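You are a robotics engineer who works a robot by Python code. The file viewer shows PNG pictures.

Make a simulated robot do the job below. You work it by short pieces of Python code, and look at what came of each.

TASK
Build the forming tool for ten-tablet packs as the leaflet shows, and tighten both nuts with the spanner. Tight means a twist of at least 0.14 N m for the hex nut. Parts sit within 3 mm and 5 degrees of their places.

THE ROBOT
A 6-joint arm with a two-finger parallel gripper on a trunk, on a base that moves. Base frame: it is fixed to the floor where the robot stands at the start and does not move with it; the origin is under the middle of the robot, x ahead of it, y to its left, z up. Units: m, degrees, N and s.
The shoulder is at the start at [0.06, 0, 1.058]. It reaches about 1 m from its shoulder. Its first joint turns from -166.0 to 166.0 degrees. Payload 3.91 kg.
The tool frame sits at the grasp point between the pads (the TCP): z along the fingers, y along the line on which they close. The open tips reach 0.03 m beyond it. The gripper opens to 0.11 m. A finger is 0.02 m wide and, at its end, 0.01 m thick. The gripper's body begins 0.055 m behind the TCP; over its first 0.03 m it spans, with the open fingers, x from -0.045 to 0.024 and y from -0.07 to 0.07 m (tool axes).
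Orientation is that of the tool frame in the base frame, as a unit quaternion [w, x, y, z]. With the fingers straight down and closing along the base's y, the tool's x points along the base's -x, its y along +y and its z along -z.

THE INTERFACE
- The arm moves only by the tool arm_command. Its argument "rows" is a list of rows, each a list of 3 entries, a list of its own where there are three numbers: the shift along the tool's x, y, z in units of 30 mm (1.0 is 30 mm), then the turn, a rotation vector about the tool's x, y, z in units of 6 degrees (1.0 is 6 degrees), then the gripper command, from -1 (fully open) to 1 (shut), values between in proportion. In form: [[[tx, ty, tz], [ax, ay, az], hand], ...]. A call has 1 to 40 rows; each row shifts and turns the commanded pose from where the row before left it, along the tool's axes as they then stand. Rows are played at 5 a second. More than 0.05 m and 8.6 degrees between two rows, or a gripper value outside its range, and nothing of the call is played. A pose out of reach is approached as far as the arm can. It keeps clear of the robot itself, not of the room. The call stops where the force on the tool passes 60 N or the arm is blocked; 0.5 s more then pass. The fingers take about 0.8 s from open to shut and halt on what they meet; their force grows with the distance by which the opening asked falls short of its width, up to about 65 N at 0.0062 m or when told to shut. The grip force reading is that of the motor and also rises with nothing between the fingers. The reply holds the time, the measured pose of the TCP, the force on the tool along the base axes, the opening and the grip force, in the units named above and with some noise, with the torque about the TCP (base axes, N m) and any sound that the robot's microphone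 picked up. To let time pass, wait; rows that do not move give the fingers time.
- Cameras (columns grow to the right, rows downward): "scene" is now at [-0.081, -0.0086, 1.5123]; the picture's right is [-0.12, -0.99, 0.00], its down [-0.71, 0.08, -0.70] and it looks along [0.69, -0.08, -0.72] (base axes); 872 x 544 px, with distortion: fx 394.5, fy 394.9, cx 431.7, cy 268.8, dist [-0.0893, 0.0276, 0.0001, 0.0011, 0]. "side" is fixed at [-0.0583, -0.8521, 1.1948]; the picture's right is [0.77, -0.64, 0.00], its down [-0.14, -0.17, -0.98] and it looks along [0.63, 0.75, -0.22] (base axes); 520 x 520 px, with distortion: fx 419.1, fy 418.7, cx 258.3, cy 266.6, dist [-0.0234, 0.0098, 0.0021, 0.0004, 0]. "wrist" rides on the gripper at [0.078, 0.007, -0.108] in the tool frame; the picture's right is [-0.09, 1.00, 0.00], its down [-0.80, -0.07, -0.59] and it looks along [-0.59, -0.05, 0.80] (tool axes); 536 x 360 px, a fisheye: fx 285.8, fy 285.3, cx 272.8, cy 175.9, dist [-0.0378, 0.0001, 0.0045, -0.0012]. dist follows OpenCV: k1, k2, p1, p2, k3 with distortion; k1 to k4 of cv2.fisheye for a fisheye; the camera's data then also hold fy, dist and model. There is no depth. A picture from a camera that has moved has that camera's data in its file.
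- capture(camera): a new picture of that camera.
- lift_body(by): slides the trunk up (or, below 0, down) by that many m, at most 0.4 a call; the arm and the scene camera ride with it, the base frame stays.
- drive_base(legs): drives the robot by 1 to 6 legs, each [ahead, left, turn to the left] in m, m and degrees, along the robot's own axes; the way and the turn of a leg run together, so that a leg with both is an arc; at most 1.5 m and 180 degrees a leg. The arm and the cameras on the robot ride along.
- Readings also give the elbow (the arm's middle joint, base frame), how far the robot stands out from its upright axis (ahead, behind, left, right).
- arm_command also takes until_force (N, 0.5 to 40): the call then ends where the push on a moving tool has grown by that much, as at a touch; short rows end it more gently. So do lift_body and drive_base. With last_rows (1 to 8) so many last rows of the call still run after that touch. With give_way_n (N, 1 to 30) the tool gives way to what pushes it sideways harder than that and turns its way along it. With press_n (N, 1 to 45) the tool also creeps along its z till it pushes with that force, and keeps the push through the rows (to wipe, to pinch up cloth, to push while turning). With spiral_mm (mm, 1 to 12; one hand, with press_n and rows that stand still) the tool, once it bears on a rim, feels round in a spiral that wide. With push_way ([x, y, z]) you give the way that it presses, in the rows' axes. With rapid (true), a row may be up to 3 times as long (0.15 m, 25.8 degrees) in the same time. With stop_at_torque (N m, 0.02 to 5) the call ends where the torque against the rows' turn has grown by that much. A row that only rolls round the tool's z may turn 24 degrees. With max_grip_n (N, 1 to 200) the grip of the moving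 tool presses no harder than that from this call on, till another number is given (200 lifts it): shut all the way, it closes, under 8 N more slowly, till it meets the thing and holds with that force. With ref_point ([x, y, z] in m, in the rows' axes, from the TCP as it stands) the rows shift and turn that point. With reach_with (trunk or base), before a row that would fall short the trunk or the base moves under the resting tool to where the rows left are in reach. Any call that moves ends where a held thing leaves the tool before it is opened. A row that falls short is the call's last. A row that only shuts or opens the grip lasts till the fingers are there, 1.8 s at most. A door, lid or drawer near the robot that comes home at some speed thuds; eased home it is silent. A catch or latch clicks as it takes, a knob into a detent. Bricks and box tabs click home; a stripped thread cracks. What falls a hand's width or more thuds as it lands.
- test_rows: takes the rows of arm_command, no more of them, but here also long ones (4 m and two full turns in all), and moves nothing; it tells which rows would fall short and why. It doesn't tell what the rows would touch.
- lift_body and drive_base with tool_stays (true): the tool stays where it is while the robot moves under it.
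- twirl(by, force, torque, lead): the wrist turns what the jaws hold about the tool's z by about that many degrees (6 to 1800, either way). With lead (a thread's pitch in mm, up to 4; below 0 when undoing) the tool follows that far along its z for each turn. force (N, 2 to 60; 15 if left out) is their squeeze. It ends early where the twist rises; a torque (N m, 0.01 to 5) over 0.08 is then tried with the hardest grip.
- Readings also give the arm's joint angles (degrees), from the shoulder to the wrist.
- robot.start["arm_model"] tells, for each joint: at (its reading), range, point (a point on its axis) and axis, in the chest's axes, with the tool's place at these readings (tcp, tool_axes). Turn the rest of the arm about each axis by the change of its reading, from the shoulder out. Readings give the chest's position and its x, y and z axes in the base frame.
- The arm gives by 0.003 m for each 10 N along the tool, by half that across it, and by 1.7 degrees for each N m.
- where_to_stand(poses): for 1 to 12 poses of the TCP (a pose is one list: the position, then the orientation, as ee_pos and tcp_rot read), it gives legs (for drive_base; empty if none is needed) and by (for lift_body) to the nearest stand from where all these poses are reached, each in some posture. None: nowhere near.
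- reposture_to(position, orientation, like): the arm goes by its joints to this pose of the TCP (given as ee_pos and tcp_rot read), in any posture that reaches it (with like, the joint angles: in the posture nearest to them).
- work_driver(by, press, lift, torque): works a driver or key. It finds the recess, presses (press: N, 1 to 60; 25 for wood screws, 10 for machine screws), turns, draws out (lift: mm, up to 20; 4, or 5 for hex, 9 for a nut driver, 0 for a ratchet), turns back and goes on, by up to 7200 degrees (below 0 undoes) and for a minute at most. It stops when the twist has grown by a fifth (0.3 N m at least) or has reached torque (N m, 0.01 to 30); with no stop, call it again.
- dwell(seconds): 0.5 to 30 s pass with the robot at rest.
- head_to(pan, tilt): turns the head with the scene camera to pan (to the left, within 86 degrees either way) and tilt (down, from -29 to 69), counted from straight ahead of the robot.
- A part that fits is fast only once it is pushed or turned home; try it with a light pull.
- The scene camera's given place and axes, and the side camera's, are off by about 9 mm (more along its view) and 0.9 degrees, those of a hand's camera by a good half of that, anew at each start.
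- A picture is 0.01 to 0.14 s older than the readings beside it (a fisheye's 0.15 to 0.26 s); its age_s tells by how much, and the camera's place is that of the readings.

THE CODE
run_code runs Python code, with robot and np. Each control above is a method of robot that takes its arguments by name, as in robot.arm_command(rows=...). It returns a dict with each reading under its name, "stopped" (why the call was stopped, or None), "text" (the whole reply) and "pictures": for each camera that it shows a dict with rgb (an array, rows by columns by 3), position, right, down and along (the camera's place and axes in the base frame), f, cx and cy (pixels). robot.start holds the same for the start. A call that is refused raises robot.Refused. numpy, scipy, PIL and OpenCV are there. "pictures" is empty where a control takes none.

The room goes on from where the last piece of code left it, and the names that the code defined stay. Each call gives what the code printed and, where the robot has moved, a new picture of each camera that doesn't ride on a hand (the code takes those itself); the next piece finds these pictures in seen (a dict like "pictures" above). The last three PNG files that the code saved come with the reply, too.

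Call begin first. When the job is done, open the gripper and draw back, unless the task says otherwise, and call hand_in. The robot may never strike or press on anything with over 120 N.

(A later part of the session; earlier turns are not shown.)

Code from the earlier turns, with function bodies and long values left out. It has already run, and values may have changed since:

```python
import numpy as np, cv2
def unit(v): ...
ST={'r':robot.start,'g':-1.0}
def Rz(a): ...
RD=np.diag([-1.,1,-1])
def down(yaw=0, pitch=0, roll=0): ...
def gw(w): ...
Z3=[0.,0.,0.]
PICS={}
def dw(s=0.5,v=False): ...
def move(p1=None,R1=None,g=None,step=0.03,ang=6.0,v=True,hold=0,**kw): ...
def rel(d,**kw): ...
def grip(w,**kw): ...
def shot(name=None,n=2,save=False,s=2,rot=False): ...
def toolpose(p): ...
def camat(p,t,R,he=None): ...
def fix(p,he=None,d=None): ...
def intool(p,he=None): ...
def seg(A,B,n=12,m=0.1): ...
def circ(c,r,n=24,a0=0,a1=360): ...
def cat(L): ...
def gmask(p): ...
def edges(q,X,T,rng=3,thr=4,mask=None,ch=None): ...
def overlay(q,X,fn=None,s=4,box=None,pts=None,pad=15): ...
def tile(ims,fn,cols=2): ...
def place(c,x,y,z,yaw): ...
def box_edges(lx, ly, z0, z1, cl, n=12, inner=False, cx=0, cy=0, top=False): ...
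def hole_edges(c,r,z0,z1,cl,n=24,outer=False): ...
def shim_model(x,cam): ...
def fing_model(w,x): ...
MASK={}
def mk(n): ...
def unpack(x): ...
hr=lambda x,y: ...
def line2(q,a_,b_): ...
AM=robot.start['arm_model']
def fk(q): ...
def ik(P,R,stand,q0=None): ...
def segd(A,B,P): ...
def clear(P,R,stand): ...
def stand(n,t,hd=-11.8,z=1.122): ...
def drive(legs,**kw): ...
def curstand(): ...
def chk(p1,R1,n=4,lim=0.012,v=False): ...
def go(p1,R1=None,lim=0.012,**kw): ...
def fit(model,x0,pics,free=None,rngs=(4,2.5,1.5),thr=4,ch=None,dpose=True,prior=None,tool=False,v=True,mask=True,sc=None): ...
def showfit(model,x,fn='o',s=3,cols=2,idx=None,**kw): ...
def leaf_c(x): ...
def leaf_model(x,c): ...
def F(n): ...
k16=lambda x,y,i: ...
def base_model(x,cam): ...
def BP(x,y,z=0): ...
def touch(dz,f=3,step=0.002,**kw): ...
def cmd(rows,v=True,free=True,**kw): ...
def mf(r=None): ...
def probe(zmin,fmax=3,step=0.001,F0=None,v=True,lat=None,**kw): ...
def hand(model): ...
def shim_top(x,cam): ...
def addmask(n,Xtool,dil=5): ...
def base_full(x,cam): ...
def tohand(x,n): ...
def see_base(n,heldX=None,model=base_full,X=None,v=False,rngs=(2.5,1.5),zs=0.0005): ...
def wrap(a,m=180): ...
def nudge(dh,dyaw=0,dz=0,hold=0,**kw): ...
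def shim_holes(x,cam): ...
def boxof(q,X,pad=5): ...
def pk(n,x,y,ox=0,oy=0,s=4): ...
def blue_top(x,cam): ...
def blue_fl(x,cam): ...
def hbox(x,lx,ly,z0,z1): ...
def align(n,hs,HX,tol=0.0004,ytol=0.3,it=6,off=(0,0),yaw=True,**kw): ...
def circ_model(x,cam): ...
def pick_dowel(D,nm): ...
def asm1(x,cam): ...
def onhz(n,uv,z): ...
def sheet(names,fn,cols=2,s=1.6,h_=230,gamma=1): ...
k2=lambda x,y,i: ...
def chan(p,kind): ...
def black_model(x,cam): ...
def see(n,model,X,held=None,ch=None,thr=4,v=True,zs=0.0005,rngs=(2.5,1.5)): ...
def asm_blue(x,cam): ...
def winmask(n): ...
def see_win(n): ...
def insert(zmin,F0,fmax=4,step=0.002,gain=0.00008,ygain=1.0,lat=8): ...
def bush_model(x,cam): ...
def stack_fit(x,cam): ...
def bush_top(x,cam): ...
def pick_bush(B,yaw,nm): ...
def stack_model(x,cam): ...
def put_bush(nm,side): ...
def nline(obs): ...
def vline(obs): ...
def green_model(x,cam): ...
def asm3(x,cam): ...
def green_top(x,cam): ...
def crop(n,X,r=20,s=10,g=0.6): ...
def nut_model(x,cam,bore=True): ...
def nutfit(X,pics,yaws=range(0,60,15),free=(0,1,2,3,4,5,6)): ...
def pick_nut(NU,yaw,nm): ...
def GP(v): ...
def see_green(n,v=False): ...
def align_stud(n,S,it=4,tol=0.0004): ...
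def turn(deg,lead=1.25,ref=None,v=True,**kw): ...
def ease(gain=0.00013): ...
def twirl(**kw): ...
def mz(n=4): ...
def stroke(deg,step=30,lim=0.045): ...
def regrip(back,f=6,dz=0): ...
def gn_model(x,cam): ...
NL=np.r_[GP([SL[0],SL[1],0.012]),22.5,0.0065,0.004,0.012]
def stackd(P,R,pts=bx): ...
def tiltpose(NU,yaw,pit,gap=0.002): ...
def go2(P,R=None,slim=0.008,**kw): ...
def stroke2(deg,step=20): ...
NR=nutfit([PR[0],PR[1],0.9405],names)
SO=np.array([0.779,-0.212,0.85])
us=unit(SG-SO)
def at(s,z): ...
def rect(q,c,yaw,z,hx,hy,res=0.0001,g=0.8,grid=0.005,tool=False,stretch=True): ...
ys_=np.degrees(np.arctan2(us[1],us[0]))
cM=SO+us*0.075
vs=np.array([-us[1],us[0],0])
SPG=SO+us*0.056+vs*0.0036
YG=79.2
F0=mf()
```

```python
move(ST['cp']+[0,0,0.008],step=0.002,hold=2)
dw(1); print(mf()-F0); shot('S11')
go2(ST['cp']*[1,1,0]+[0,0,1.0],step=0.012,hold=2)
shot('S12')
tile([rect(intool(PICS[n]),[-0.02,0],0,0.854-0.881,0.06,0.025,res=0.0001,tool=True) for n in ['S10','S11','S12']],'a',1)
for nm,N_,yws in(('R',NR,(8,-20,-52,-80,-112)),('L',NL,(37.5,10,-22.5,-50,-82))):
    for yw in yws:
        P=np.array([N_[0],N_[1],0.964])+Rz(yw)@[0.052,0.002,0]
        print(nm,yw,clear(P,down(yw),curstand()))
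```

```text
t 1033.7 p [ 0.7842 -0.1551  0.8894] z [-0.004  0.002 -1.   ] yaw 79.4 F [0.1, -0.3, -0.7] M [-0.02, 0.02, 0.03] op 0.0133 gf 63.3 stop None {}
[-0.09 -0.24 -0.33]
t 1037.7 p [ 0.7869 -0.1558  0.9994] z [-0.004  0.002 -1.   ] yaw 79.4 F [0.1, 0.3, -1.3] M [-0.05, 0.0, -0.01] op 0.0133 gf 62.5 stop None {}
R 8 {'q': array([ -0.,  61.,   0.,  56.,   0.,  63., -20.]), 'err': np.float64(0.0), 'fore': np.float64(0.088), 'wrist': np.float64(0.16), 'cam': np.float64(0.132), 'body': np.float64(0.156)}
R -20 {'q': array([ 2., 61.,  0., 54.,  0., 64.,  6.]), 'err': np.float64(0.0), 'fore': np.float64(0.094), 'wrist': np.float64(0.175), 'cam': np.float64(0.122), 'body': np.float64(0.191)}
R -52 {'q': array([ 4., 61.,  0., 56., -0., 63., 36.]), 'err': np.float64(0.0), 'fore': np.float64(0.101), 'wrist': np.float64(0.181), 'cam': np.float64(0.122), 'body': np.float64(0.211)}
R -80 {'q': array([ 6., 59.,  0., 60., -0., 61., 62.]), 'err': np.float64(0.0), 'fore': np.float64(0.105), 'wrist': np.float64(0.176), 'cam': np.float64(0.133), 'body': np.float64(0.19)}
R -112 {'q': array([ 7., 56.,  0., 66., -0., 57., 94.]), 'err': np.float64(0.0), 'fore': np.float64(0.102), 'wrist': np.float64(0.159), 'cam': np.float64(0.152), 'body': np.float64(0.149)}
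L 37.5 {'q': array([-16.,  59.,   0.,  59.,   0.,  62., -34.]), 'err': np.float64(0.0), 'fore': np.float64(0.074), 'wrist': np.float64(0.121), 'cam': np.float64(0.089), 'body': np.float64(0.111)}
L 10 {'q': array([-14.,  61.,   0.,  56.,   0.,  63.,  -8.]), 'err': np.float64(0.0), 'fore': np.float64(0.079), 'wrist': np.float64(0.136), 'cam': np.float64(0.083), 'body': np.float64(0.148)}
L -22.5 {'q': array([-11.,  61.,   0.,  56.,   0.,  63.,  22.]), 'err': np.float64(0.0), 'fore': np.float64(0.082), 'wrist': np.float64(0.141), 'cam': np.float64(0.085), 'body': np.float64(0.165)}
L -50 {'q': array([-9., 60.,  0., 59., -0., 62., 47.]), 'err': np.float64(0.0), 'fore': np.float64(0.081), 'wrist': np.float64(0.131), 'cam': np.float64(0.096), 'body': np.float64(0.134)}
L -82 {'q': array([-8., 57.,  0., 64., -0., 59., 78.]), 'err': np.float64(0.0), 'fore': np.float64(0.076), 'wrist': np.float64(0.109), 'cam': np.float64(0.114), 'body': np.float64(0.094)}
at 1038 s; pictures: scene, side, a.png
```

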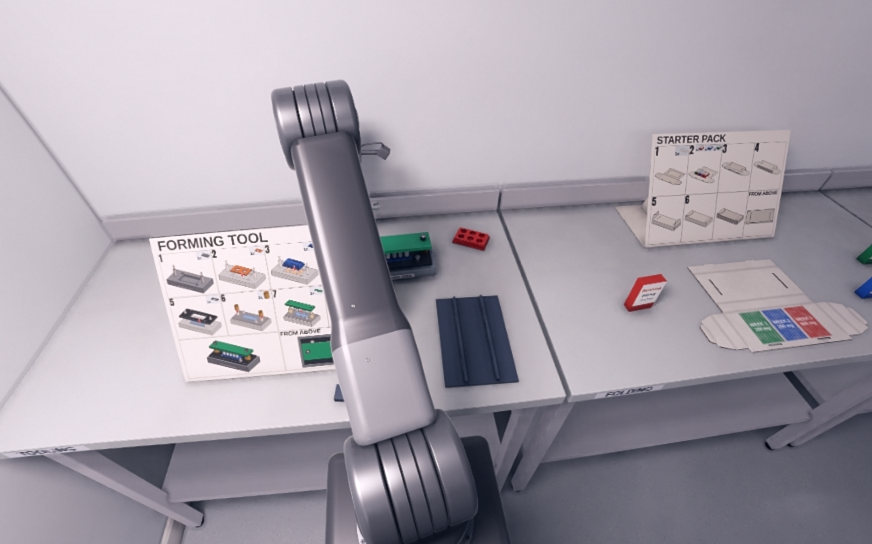

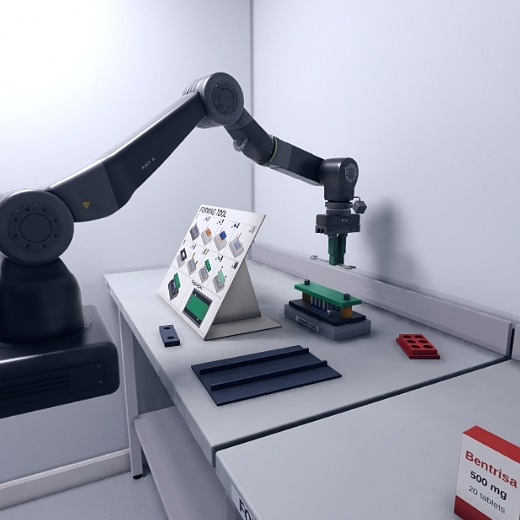

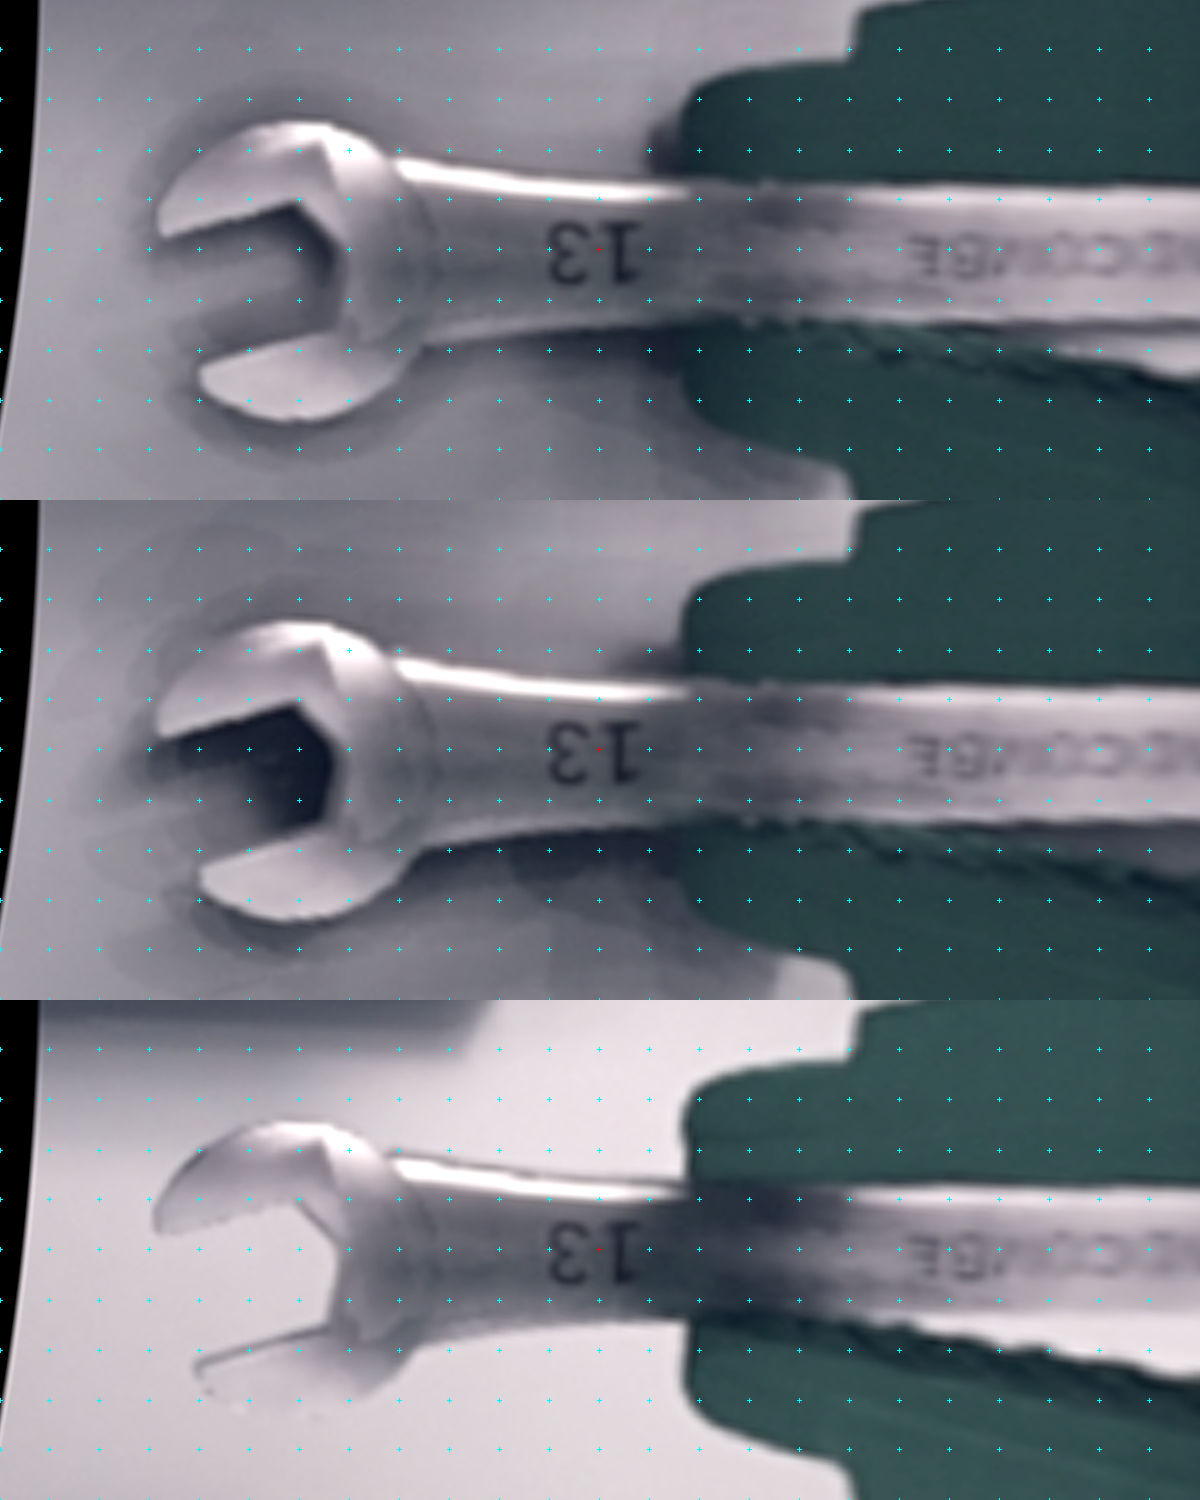

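```python
C=GP([0,0.02,0]); yw=37.5
go2(np.array([C[0],C[1],1.0])+Rz(yw)@[0.052,0.002,0],down(yw),ang=5,step=0.02,hold=1)
go2(ST['cp']*[1,1,0]+[0,0,0.982],step=0.01,hold=2)
shot('J0',n=4); MASK.pop('J0',None)
def jaw_model(x,cam):
    # x: nut centre x,y, top z, throat direction, half gap, corner x, vertex x, thickness
    cl=Rz(-x[3])@(cam-x[:3]); g=x[4]; L=[]
    for A,B in(((-0.0085,g),(x[5],g)),((x[5],g),(x[6],0)),((x[6],0),(x[5],-g)),((x[5],-g),(-0.0085,-g))):
        A=np.array(A);B=np.array(B); t=unit(B-A); nn=np.array([t[1],-t[0]])  # points into the gap
        z=-x[7] if (cl[:2]-A)@nn>0 else 0
        L.append(seg([*A,z],[*B,z],10 if abs(t[0])>0.9 else 6,0.12))
    return place(cat(L),*x[:4])
J=np.array([-0.0525,-0.0028,-0.027,15,0.0067,0.0038,0.0073,0.006,0,0])
J=fit(hand(jaw_model),J,['J0'],free=[0,1,3,4,6],tool=True,rngs=(3,2,1.5),thr=3)
showfit(hand(jaw_model),J,'o',s=10,cols=1,pad=25)
tile([rect(intool(PICS[n]),[-0.05,0],0,-0.027,0.025,0.025,res=0.00006,tool=True) for n in ['J0']],'a',1)
```

```text
t 1040.4 p [ 0.7156 -0.1683  0.9996] z [-0.004 -0.001 -1.   ] yaw 37.4 F [-1.0, -0.4, -0.8] M [-0.03, 0.0, 0.01] op 0.0133 gf 62.6 stop None {}
t 1041.5 p [ 0.7173 -0.169   0.9821] z [-0.002 -0.001 -1.   ] yaw 37.6 F [-0.5, -0.5, -0.8] M [0.0, -0.01, 0.02] op 0.0133 gf 63.5 stop None {}
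Traceback (most recent call last):
  File "code97", line 14, in <module>
    J=fit(hand(jaw_model),J,['J0'],free=[0,1,3,4,6],tool=True,rngs=(3,2,1.5),thr=3)
  File "code21", line 18, in fit
    s=least_squares(res,y0,x_scale='jac',loss='soft_l1' if rng>2 else 'cauchy',max_nfev=12); x[free]=s.x[:nf]
  File "code21", line 13, in res
    o.append(np.sum((proj(cam(n,d),model(xx,c)[0])-m)*nn,1)[ok]/0.5)
                     ~~~~~~~~~~~~~~~~~~~~~~~~~~~~~^~
ValueError: operands could not be broadcast together with shapes (40,2) (32,2)
at 1042 s; pictures: scene, side
```

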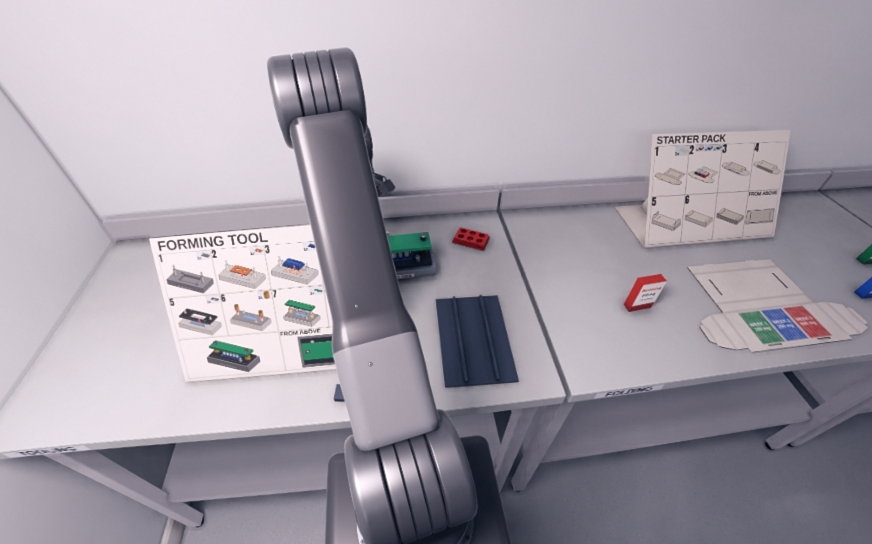

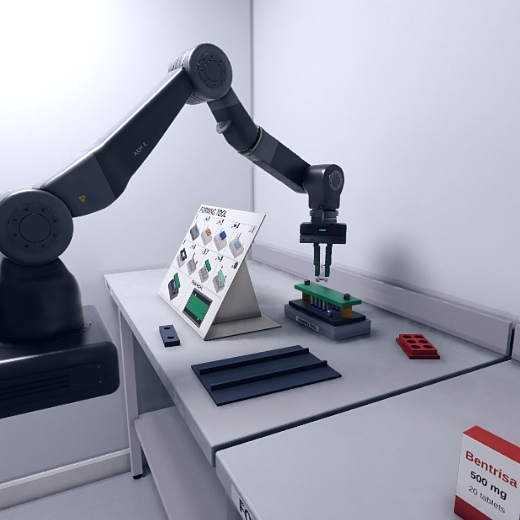

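```python
def jaw_model(x,cam):
    cl=Rz(-x[3])@(cam-x[:3]); g=x[4]; L=[]
    for A,B,n in(((-0.0085,g),(x[5],g),10),((x[5],g),(x[6],0),6),((x[6],0),(x[5],-g),6),((x[5],-g),(-0.0085,-g),10)):
        A=np.array(A);B=np.array(B); t=unit(B-A); nn=np.array([t[1],-t[0]])
        z=-x[7] if (cl[:2]-A)@nn>0 else 0
        L.append(seg([*A,z],[*B,z],n,0.12))
    return place(cat(L),*x[:4])
J=np.array([-0.0525,-0.0028,-0.027,15,0.0067,0.0038,0.0073,0.006,0,0])
tile([rect(intool(PICS[n]),[-0.05,0],0,-0.027,0.025,0.025,res=0.00006,tool=True) for n in ['J0']],'a',1)
J=fit(hand(jaw_model),J,['J0'],free=[0,1,3,4,6],tool=True,rngs=(3,2,1.5),thr=3,prior={6:(0.0073,0.0005)})
showfit(hand(jaw_model),J,'o',s=10,cols=1,pad=25)
```

```text
x [-0.05054, -0.00231, -0.027, 15.68136, 0.00703, 0.0038, 0.00564, 0.006, 0.0, 0.0] 
sd [0.00026, 0.0001, 0.0, 1.05659, 6e-05, 0.0, 0.00043, 0.0, 0.0, 0.0] rms px 0.49 n [30]
at 1042 s; pictures: a.png, o.png
```

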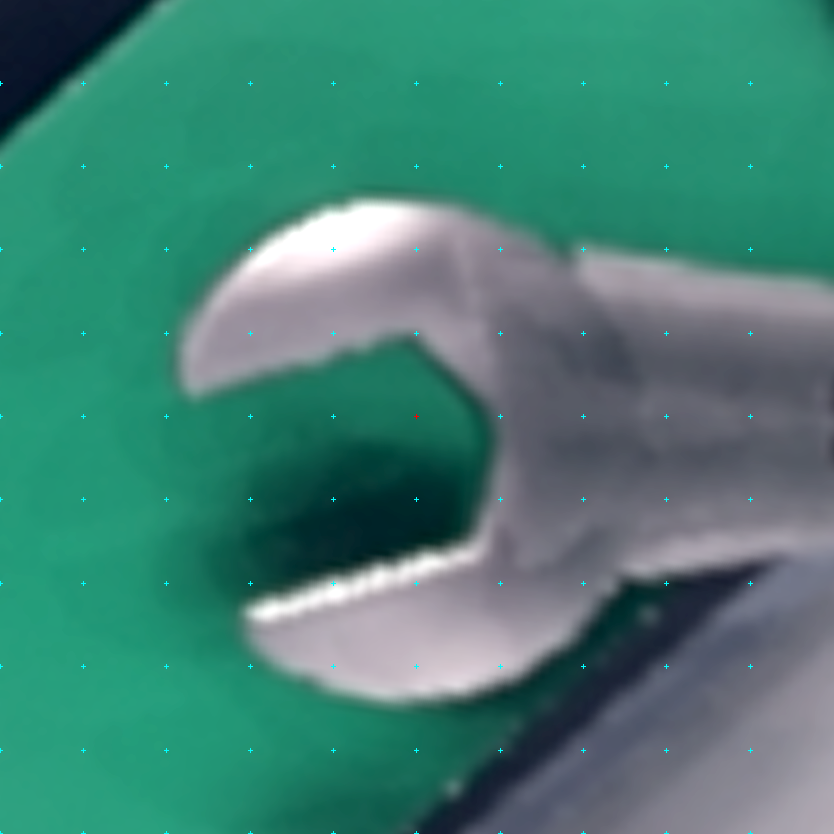

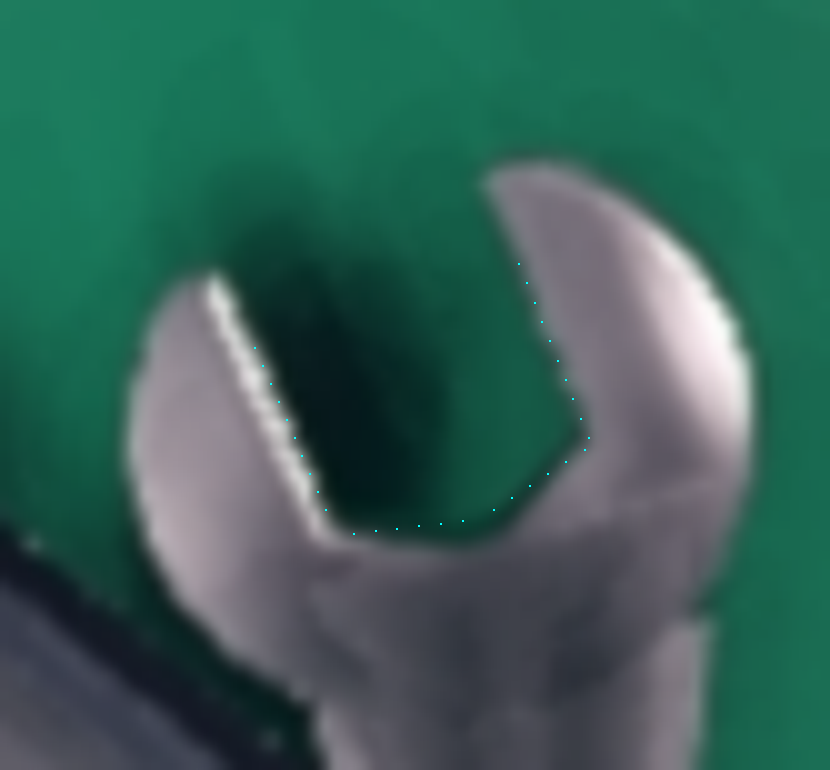

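```python
JA=15.7; JC=np.array([-0.0537,-0.0032,0]); ju=Rz(JA)[:,0]; jv=Rz(JA)[:,1]
def span_pose(N_,yw,stand,z):
    P=np.array([N_[0],N_[1],0])-Rz(yw)@(JC-ju*stand); P[2]=z; return P,down(yw)
def seenut(n,N_,s=1):
    shot(n,n=3); MASK.pop(n,None)
    # mask the jaws
    for sg in(1,-1):
        Pp=np.array([JC+ju*a+jv*sg*b+[0,0,z] for a in(-0.009,0.008) for b in(0.0075,0.015) for z in(-0.027,-0.033)]); addmask(n,Pp@RD,dil=1)
    addmask(n,np.array([JC+ju*a+jv*b+[0,0,z] for a in(0.005,0.02) for b in(-0.015,0.015) for z in(-0.027,-0.033)])@RD,dil=1)
    h0=tohand(N_,n)
    hN=fit(hand(nut_model),h0,[n],free=[0,1,3],tool=True,rngs=(2.5,1.5),thr=3,prior={0:(h0[0],0.001),1:(h0[1],0.001),3:(h0[3],4)},v=False)
    d=hN[:3]-JC; d[2]=0
    out=(-d@ju,d@jv,wrap(hN[3]-30-JA,60))
    print('stand %.4f lat %.4f dyaw %.1f'%out,'top z in hand %.4f'%hN[2],'n',fit.E[0][2].sum())
    im=rect(intool(PICS[n]),[-0.057,-0.002],0,-0.027,0.022,0.02,res=0.00007,tool=True,g=0.7,grid=0)
    tile([im,overlay(fit.cams[0],hand(nut_model)(hN,fit.cams[0]['position'])[0],s=7,pad=22)],'o',2)
    return hN,out
P,R=span_pose(NL,36.8,0.011,0.982); go2(P,R,step=0.015,hold=1)
P,R=span_pose(NL,36.8,0.011,0.976); go2(P,R,step=0.003,hold=2)
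hN,o_=seenut('L0',NL)
```

```text
Traceback (most recent call last):
  File "code18", line 25, in clear
    q,e,pts,fe=ik(P,R,stand); P=np.array(P)
               ~~^^^^^^^^^^^
  File "code18", line 18, in ik
    s=least_squares(f,q0,bounds=([-164,-84,2,-164,-115,-200],[164,118,152,164,115,200])); q=np.r_[s.x[:2],0,s.x[2:]]
  File "code18", line 17, in f
    p,Rr,_,_=fk(np.r_[x[:2],0,x[2:]]); return np.r_[(p-Pl)*5,Rot.from_matrix(Rr@Rl.T).as_rotvec()]
             ~~^^^^^^^^^^^^^^^^^^^^^^
  File "code18", line 8, in fk
    Ri=Rot.from_rotvec(unit(JA[i])*np.radians(q[i]-J0[i])).as_matrix()
                            ~~^^^
TypeError: 'float' object is not subscriptable
at 1042 s; pictures: none, as the robot has not moved
```

```python
JA=np.array(AM['axis']); JAWANG=15.7
print(clear(ST['cp'],ST['cR'],curstand()), ST['r']['joint angles'])
def seenut(n,N_,s=1):
    shot(n,n=3); MASK.pop(n,None)
    for sg in(1,-1):
        Pp=np.array([JC+ju*a+jv*sg*b+[0,0,z] for a in(-0.009,0.008) for b in(0.0075,0.015) for z in(-0.027,-0.033)]); addmask(n,Pp@RD,dil=1)
    addmask(n,np.array([JC+ju*a+jv*b+[0,0,z] for a in(0.005,0.02) for b in(-0.015,0.015) for z in(-0.027,-0.033)])@RD,dil=1)
    h0=tohand(N_,n)
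    hN=fit(hand(nut_model),h0,[n],free=[0,1,3],tool=True,rngs=(2.5,1.5),thr=3,prior={0:(h0[0],0.001),1:(h0[1],0.001),3:(h0[3],4)},v=False)
    d=hN[:3]-JC; d[2]=0
    out=(-d@ju,d@jv,wrap(hN[3]-30-JAWANG,60))
    print('stand %.4f lat %.4f dyaw %.1f'%out,'top z in hand %.4f'%hN[2],'n',fit.E[0][2].sum())
    im=rect(intool(PICS[n]),[-0.057,-0.002],0,-0.027,0.022,0.02,res=0.00007,tool=True,g=0.7,grid=0)
    tile([im,overlay(fit.cams[0],hand(nut_model)(hN,fit.cams[0]['position'])[0],s=7,pad=22)],'o',2)
    return hN,out
P,R=span_pose(NL,36.8,0.011,0.982); go2(P,R,step=0.015,hold=1)
P,R=span_pose(NL,36.8,0.011,0.976); go2(P,R,step=0.003,hold=2)
hN,o_=seenut('L0',NL)
```

```text
{'q': array([-11.,  57.,   0.,  60.,  -0.,  63., -39.]), 'err': np.float64(0.0), 'fore': np.float64(0.09), 'wrist': np.float64(0.122), 'cam': np.float64(0.091), 'body': np.float64(0.099)} [-10.6, 57.3, 0.0, 59.6, -0.1, 63.2, -38.6]
t 1043.4 p [ 0.7335 -0.1032  0.9823] z [-0.003  0.001 -1.   ] yaw 37.0 F [-0.4, 1.0, -1.5] M [-0.05, 0.05, 0.0] op 0.0133 gf 63.2 stop None {}
t 1044.5 p [ 0.7327 -0.1037  0.9759] z [-0.003  0.003 -1.   ] yaw 37.0 F [0.4, -0.2, 0.0] M [0.0, -0.01, -0.01] op 0.0133 gf 62.9 stop None {}
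stand 0.0097 lat -0.0000 dyaw -0.4 top z in hand -0.0358 n 31
at 1045 s; pictures: scene, side, o.png
```

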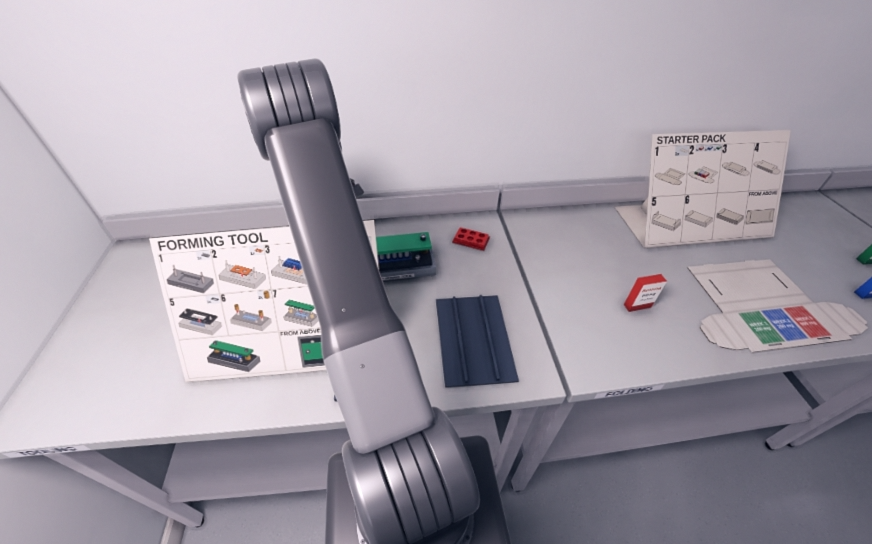

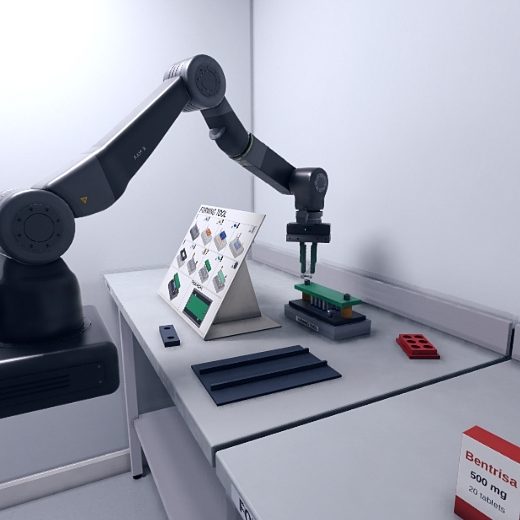

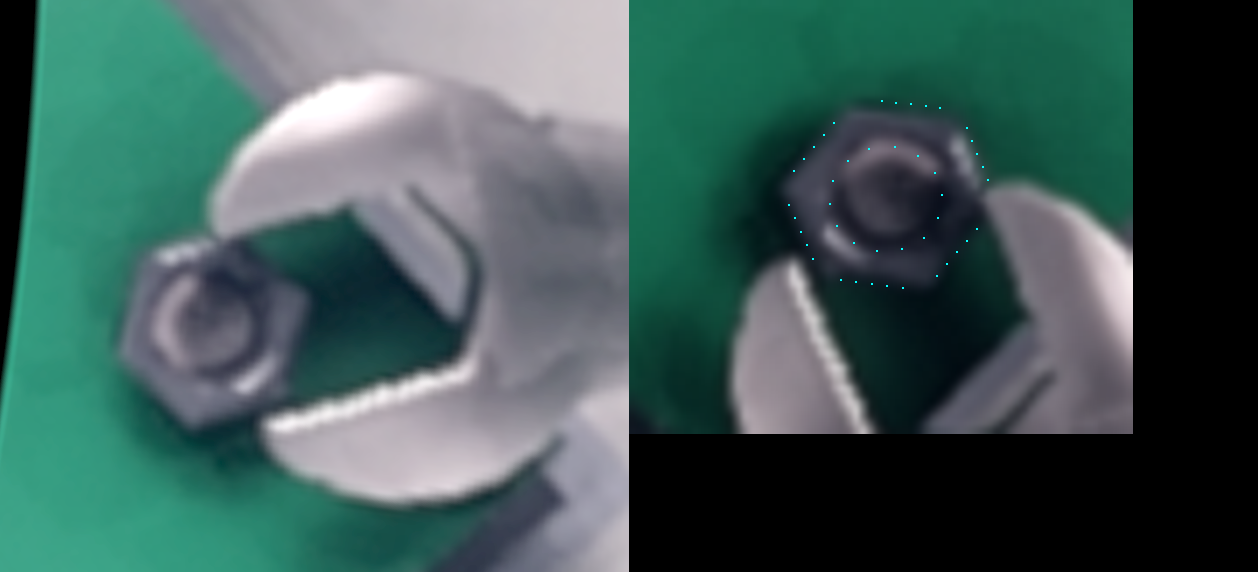

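```python
def wr(n=4):
    Fs=[];Ms=[]
    for i in range(n):
        r=dw(0.5); Fs.append(mf()); Ms.append(r['moment'])
    return np.mean(Fs,0),np.mean(Ms,0)
F0,M0=wr(10); print(F0,M0)
o=probe(0.9648,fmax=1.3,step=0.0016,F0=F0,lat=2.5)
hN,o_=seenut('L1',NL)
```

```text
[ 0.06   0.143 -0.717] [-0.008  0.009 -0.014]
cz 0.9744 [0.735, -0.104, 0.9735] [-0.4 -0.4 -0.1] [0.0, -0.01, 0.01] 0.0133  
cz 0.9728 [0.7353, -0.1039, 0.9723] [ 0.1 -0.6 -0.2] [-0.03, 0.0, -0.03] 0.0133  
cz 0.9712 [0.7353, -0.104, 0.9718] [ 0.1 -0.1  2. ] [-0.08, 0.08, 0.0] 0.0133  
stand 0.0105 lat 0.0008 dyaw 0.1 top z in hand -0.0318 n 36
at 1053 s; pictures: scene, side, o.png
```

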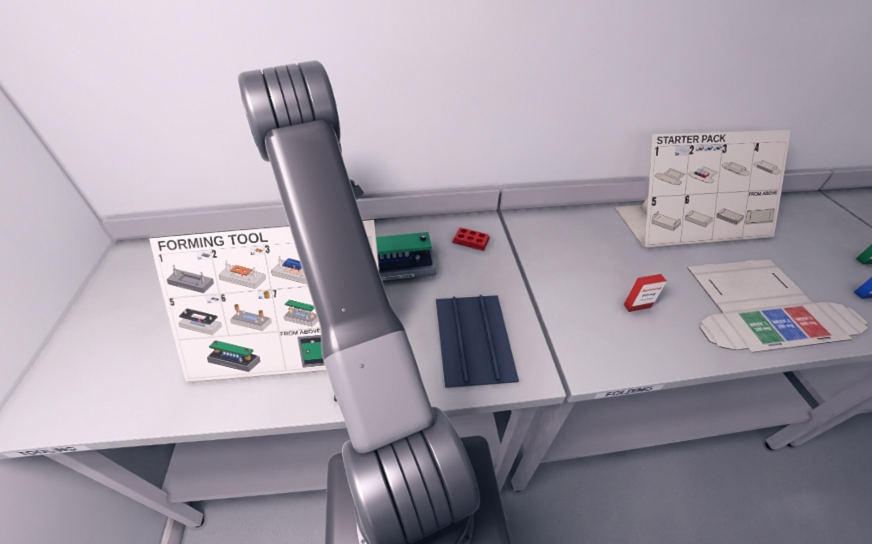

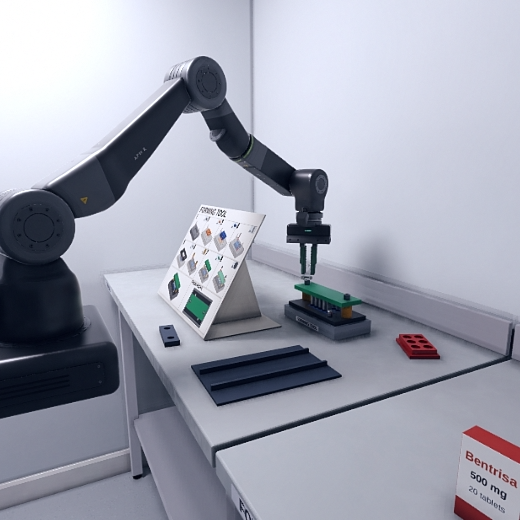

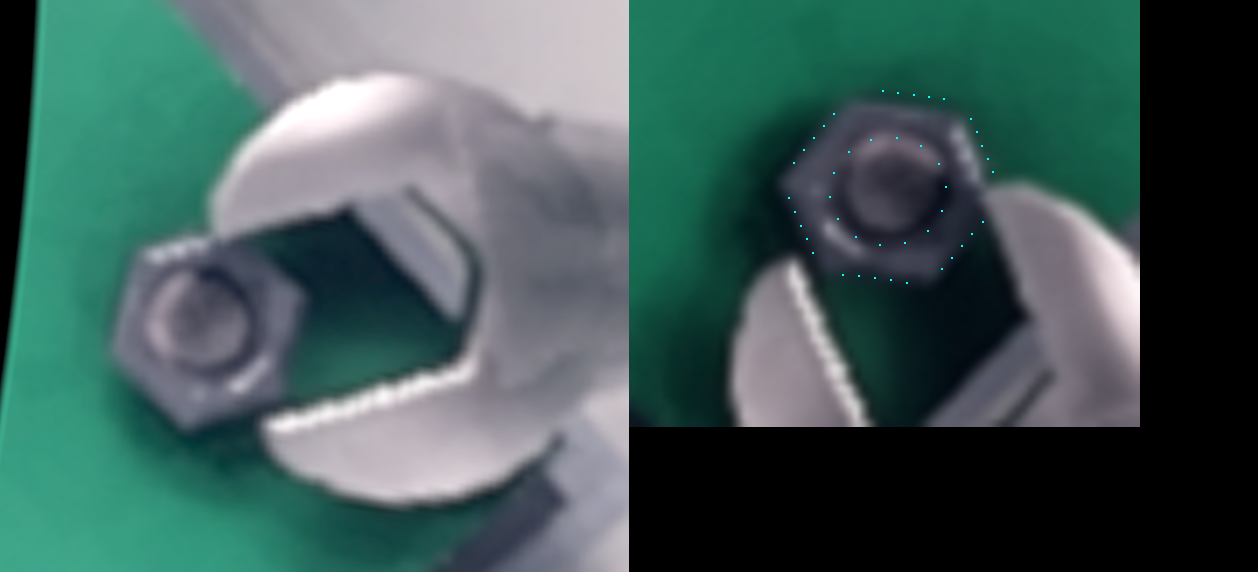

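```python
nudge([0,0],dz=0.0016,hold=1,free=False)
nudge((jv*0.0007)[:2],hold=3,free=False)
hN,o_=seenut('L2',NL)
if abs(o_[1])<0.00045:
    o=probe(0.964,fmax=1.3,step=0.0016,F0=F0,lat=2.5)
    hN,o_=seenut('L3',NL)
```

```text
stand 0.0107 lat 0.0012 dyaw 1.2 top z in hand -0.0320 n 34
at 1056 s; pictures: scene, side, o.png
```

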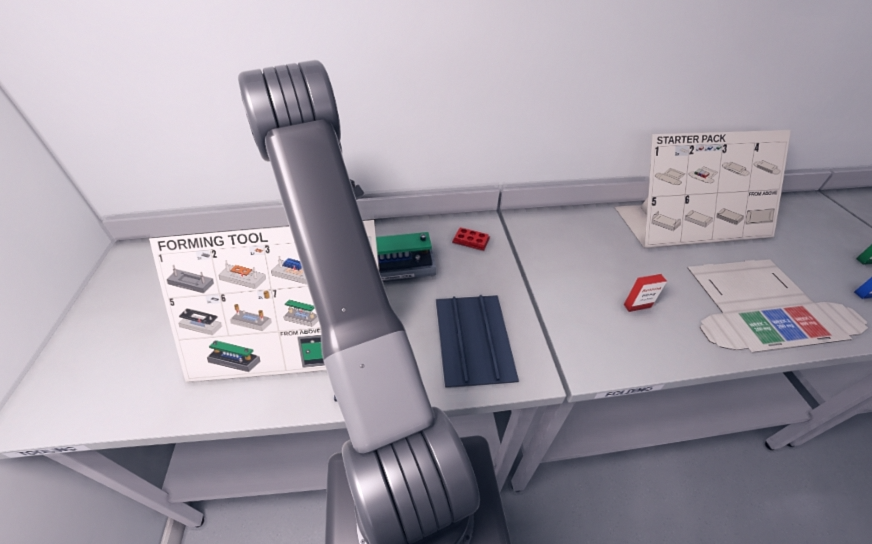

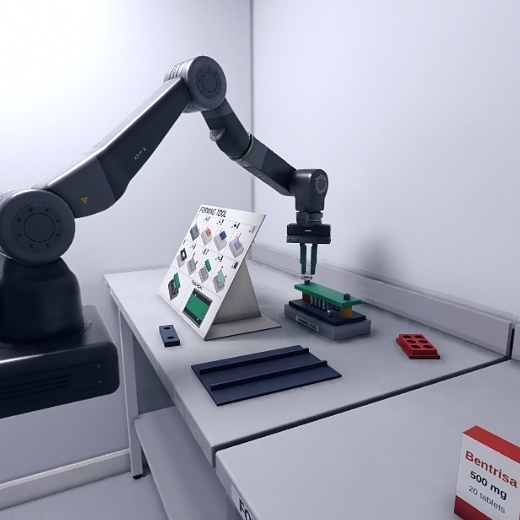

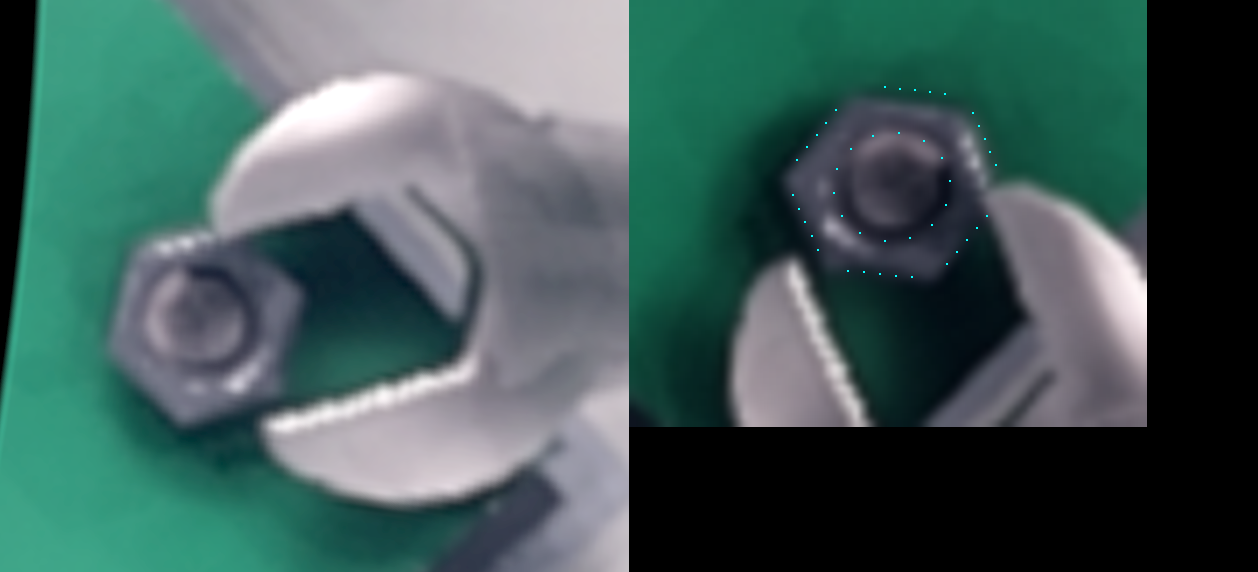

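```python
print(ST['cp'],ST['r']['ee_pos'],wr(2)[0]-F0)
for i in range(5):
    nudge((jv*o_[1]*0.9)[:2],hold=3,free=False)
    print(ST['cp'].round(4),ST['r']['ee_pos'],(mf()-F0).round(1))
    hN,o_=seenut('L2',NL)
    if abs(o_[1])<0.00035: break
```

```text
[ 0.7334 -0.1033  0.9728] [0.7355, -0.1042, 0.9721] [-0.17  -0.188 -0.298]
[ 0.7325 -0.1026  0.9728] [0.733, -0.1028, 0.9717] [-0.5 -0.2  0.5]
stand 0.0106 lat -0.0006 dyaw -0.7 top z in hand -0.0323 n 39
[ 0.733  -0.1029  0.9728] [0.733, -0.1028, 0.9717] [-0.4  0.   0.2]
stand 0.0106 lat -0.0005 dyaw -1.0 top z in hand -0.0323 n 36
[ 0.7333 -0.1032  0.9728] [0.733, -0.1028, 0.9717] [ 0.1 -0.3  0.3]
stand 0.0107 lat -0.0003 dyaw 0.2 top z in hand -0.0323 n 36
at 1061 s; pictures: scene, side, o.png
```

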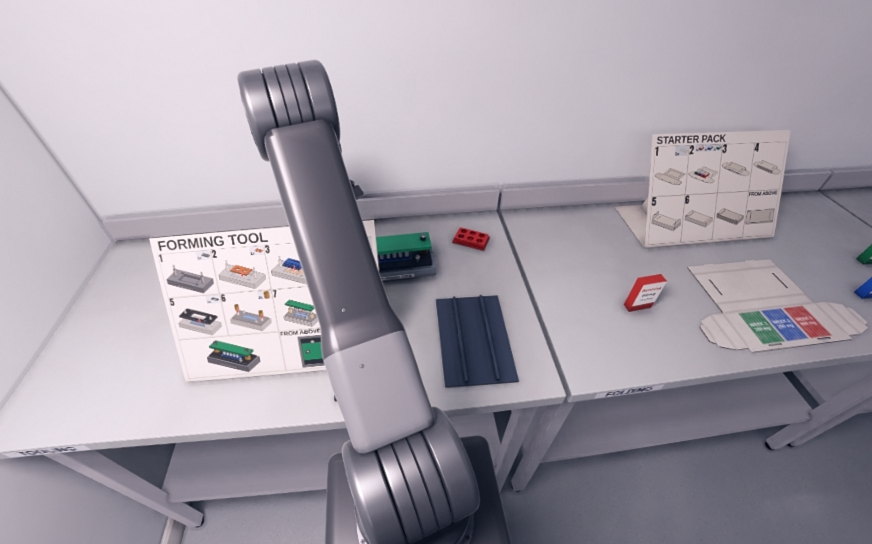

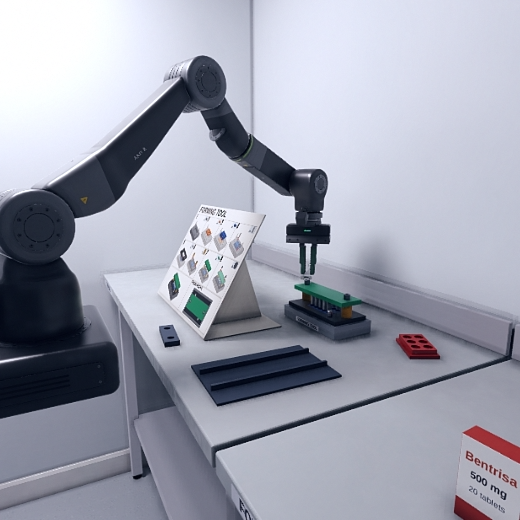

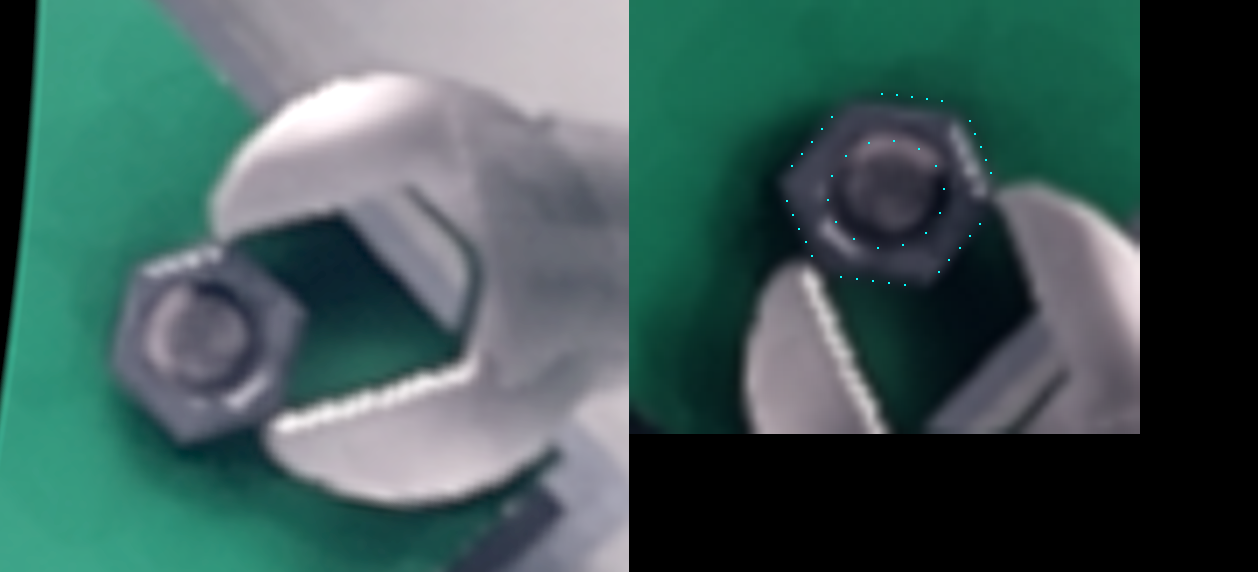

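```python
nudge((jv*0.0004)[:2],dz=-0.0018,hold=3,free=False); print(ST['cp'].round(4),ST['r']['ee_pos'],(mf()-F0).round(1))
if (mf()-F0)[2]<1.2:
    o=probe(0.964,fmax=1.5,step=0.0018,F0=F0,lat=3)
hN,o_=seenut('L3',NL)
```

```text
[ 0.733 -0.103  0.971] [0.7329, -0.1031, 0.9715] [0.2 0.3 2.1]
stand 0.0102 lat -0.0004 dyaw -1.1 top z in hand -0.0319 n 36
at 1062 s; pictures: scene, side, o.png
```

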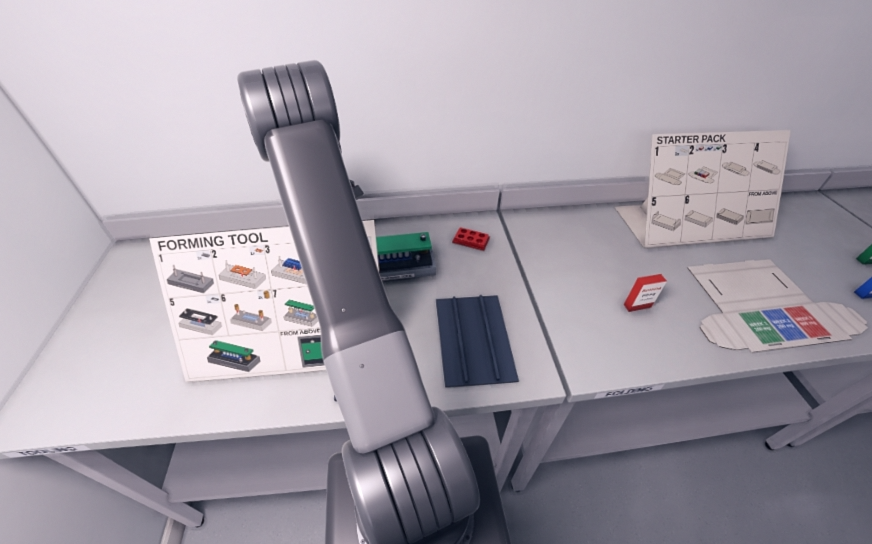

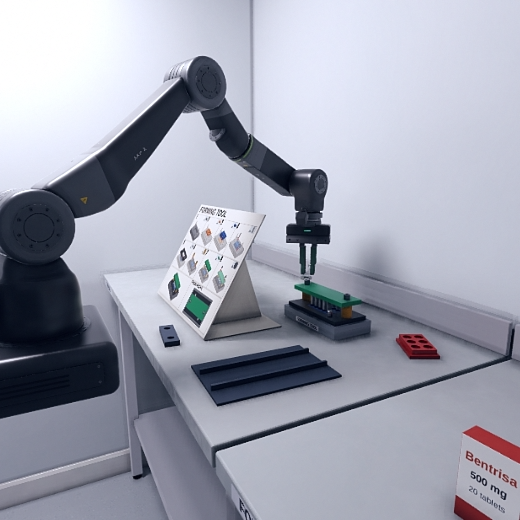

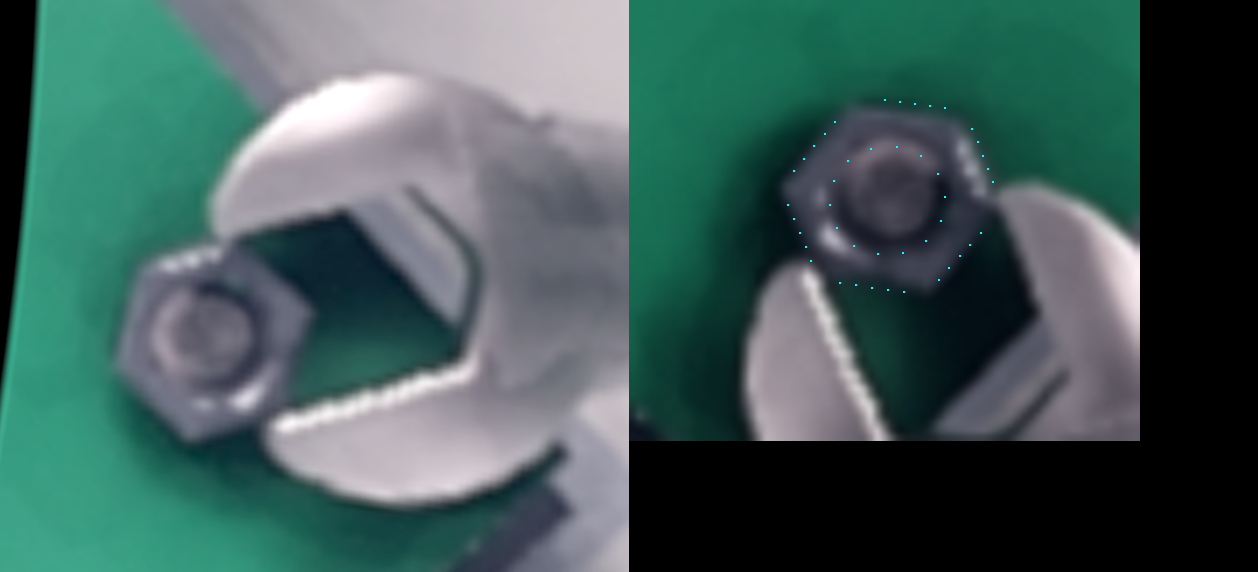

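```python
nudge([0,0],dz=0.002,hold=1,free=False)
nudge((ju*0.005)[:2],hold=2,free=False)
o=probe(0.9635,fmax=1.5,step=0.0024,F0=F0,lat=3)
hN,o_=seenut('L4',NL)
```

```text
cz 0.9706 [0.7364, -0.0976, 0.9705] [-0.2 -0.2  0.1] [0.02, 0.03, 0.03] 0.0133  
cz 0.9682 [0.7361, -0.0985, 0.9679] [-0.1 -0.3 -0. ] [0.0, 0.03, 0.02] 0.0133  
cz 0.9658 [0.7365, -0.0993, 0.9657] [ 0.2 -0.4 -0.1] [-0.05, 0.03, -0.01] 0.0133  
cz 0.9635 [0.7345, -0.0978, 0.9628] [-0.2  0.   0.4] [-0.04, 0.0, 0.03] 0.0133  
stand 0.0157 lat -0.0013 dyaw -0.4 top z in hand -0.0231 n 43
at 1067 s; pictures: scene, side, o.png
```

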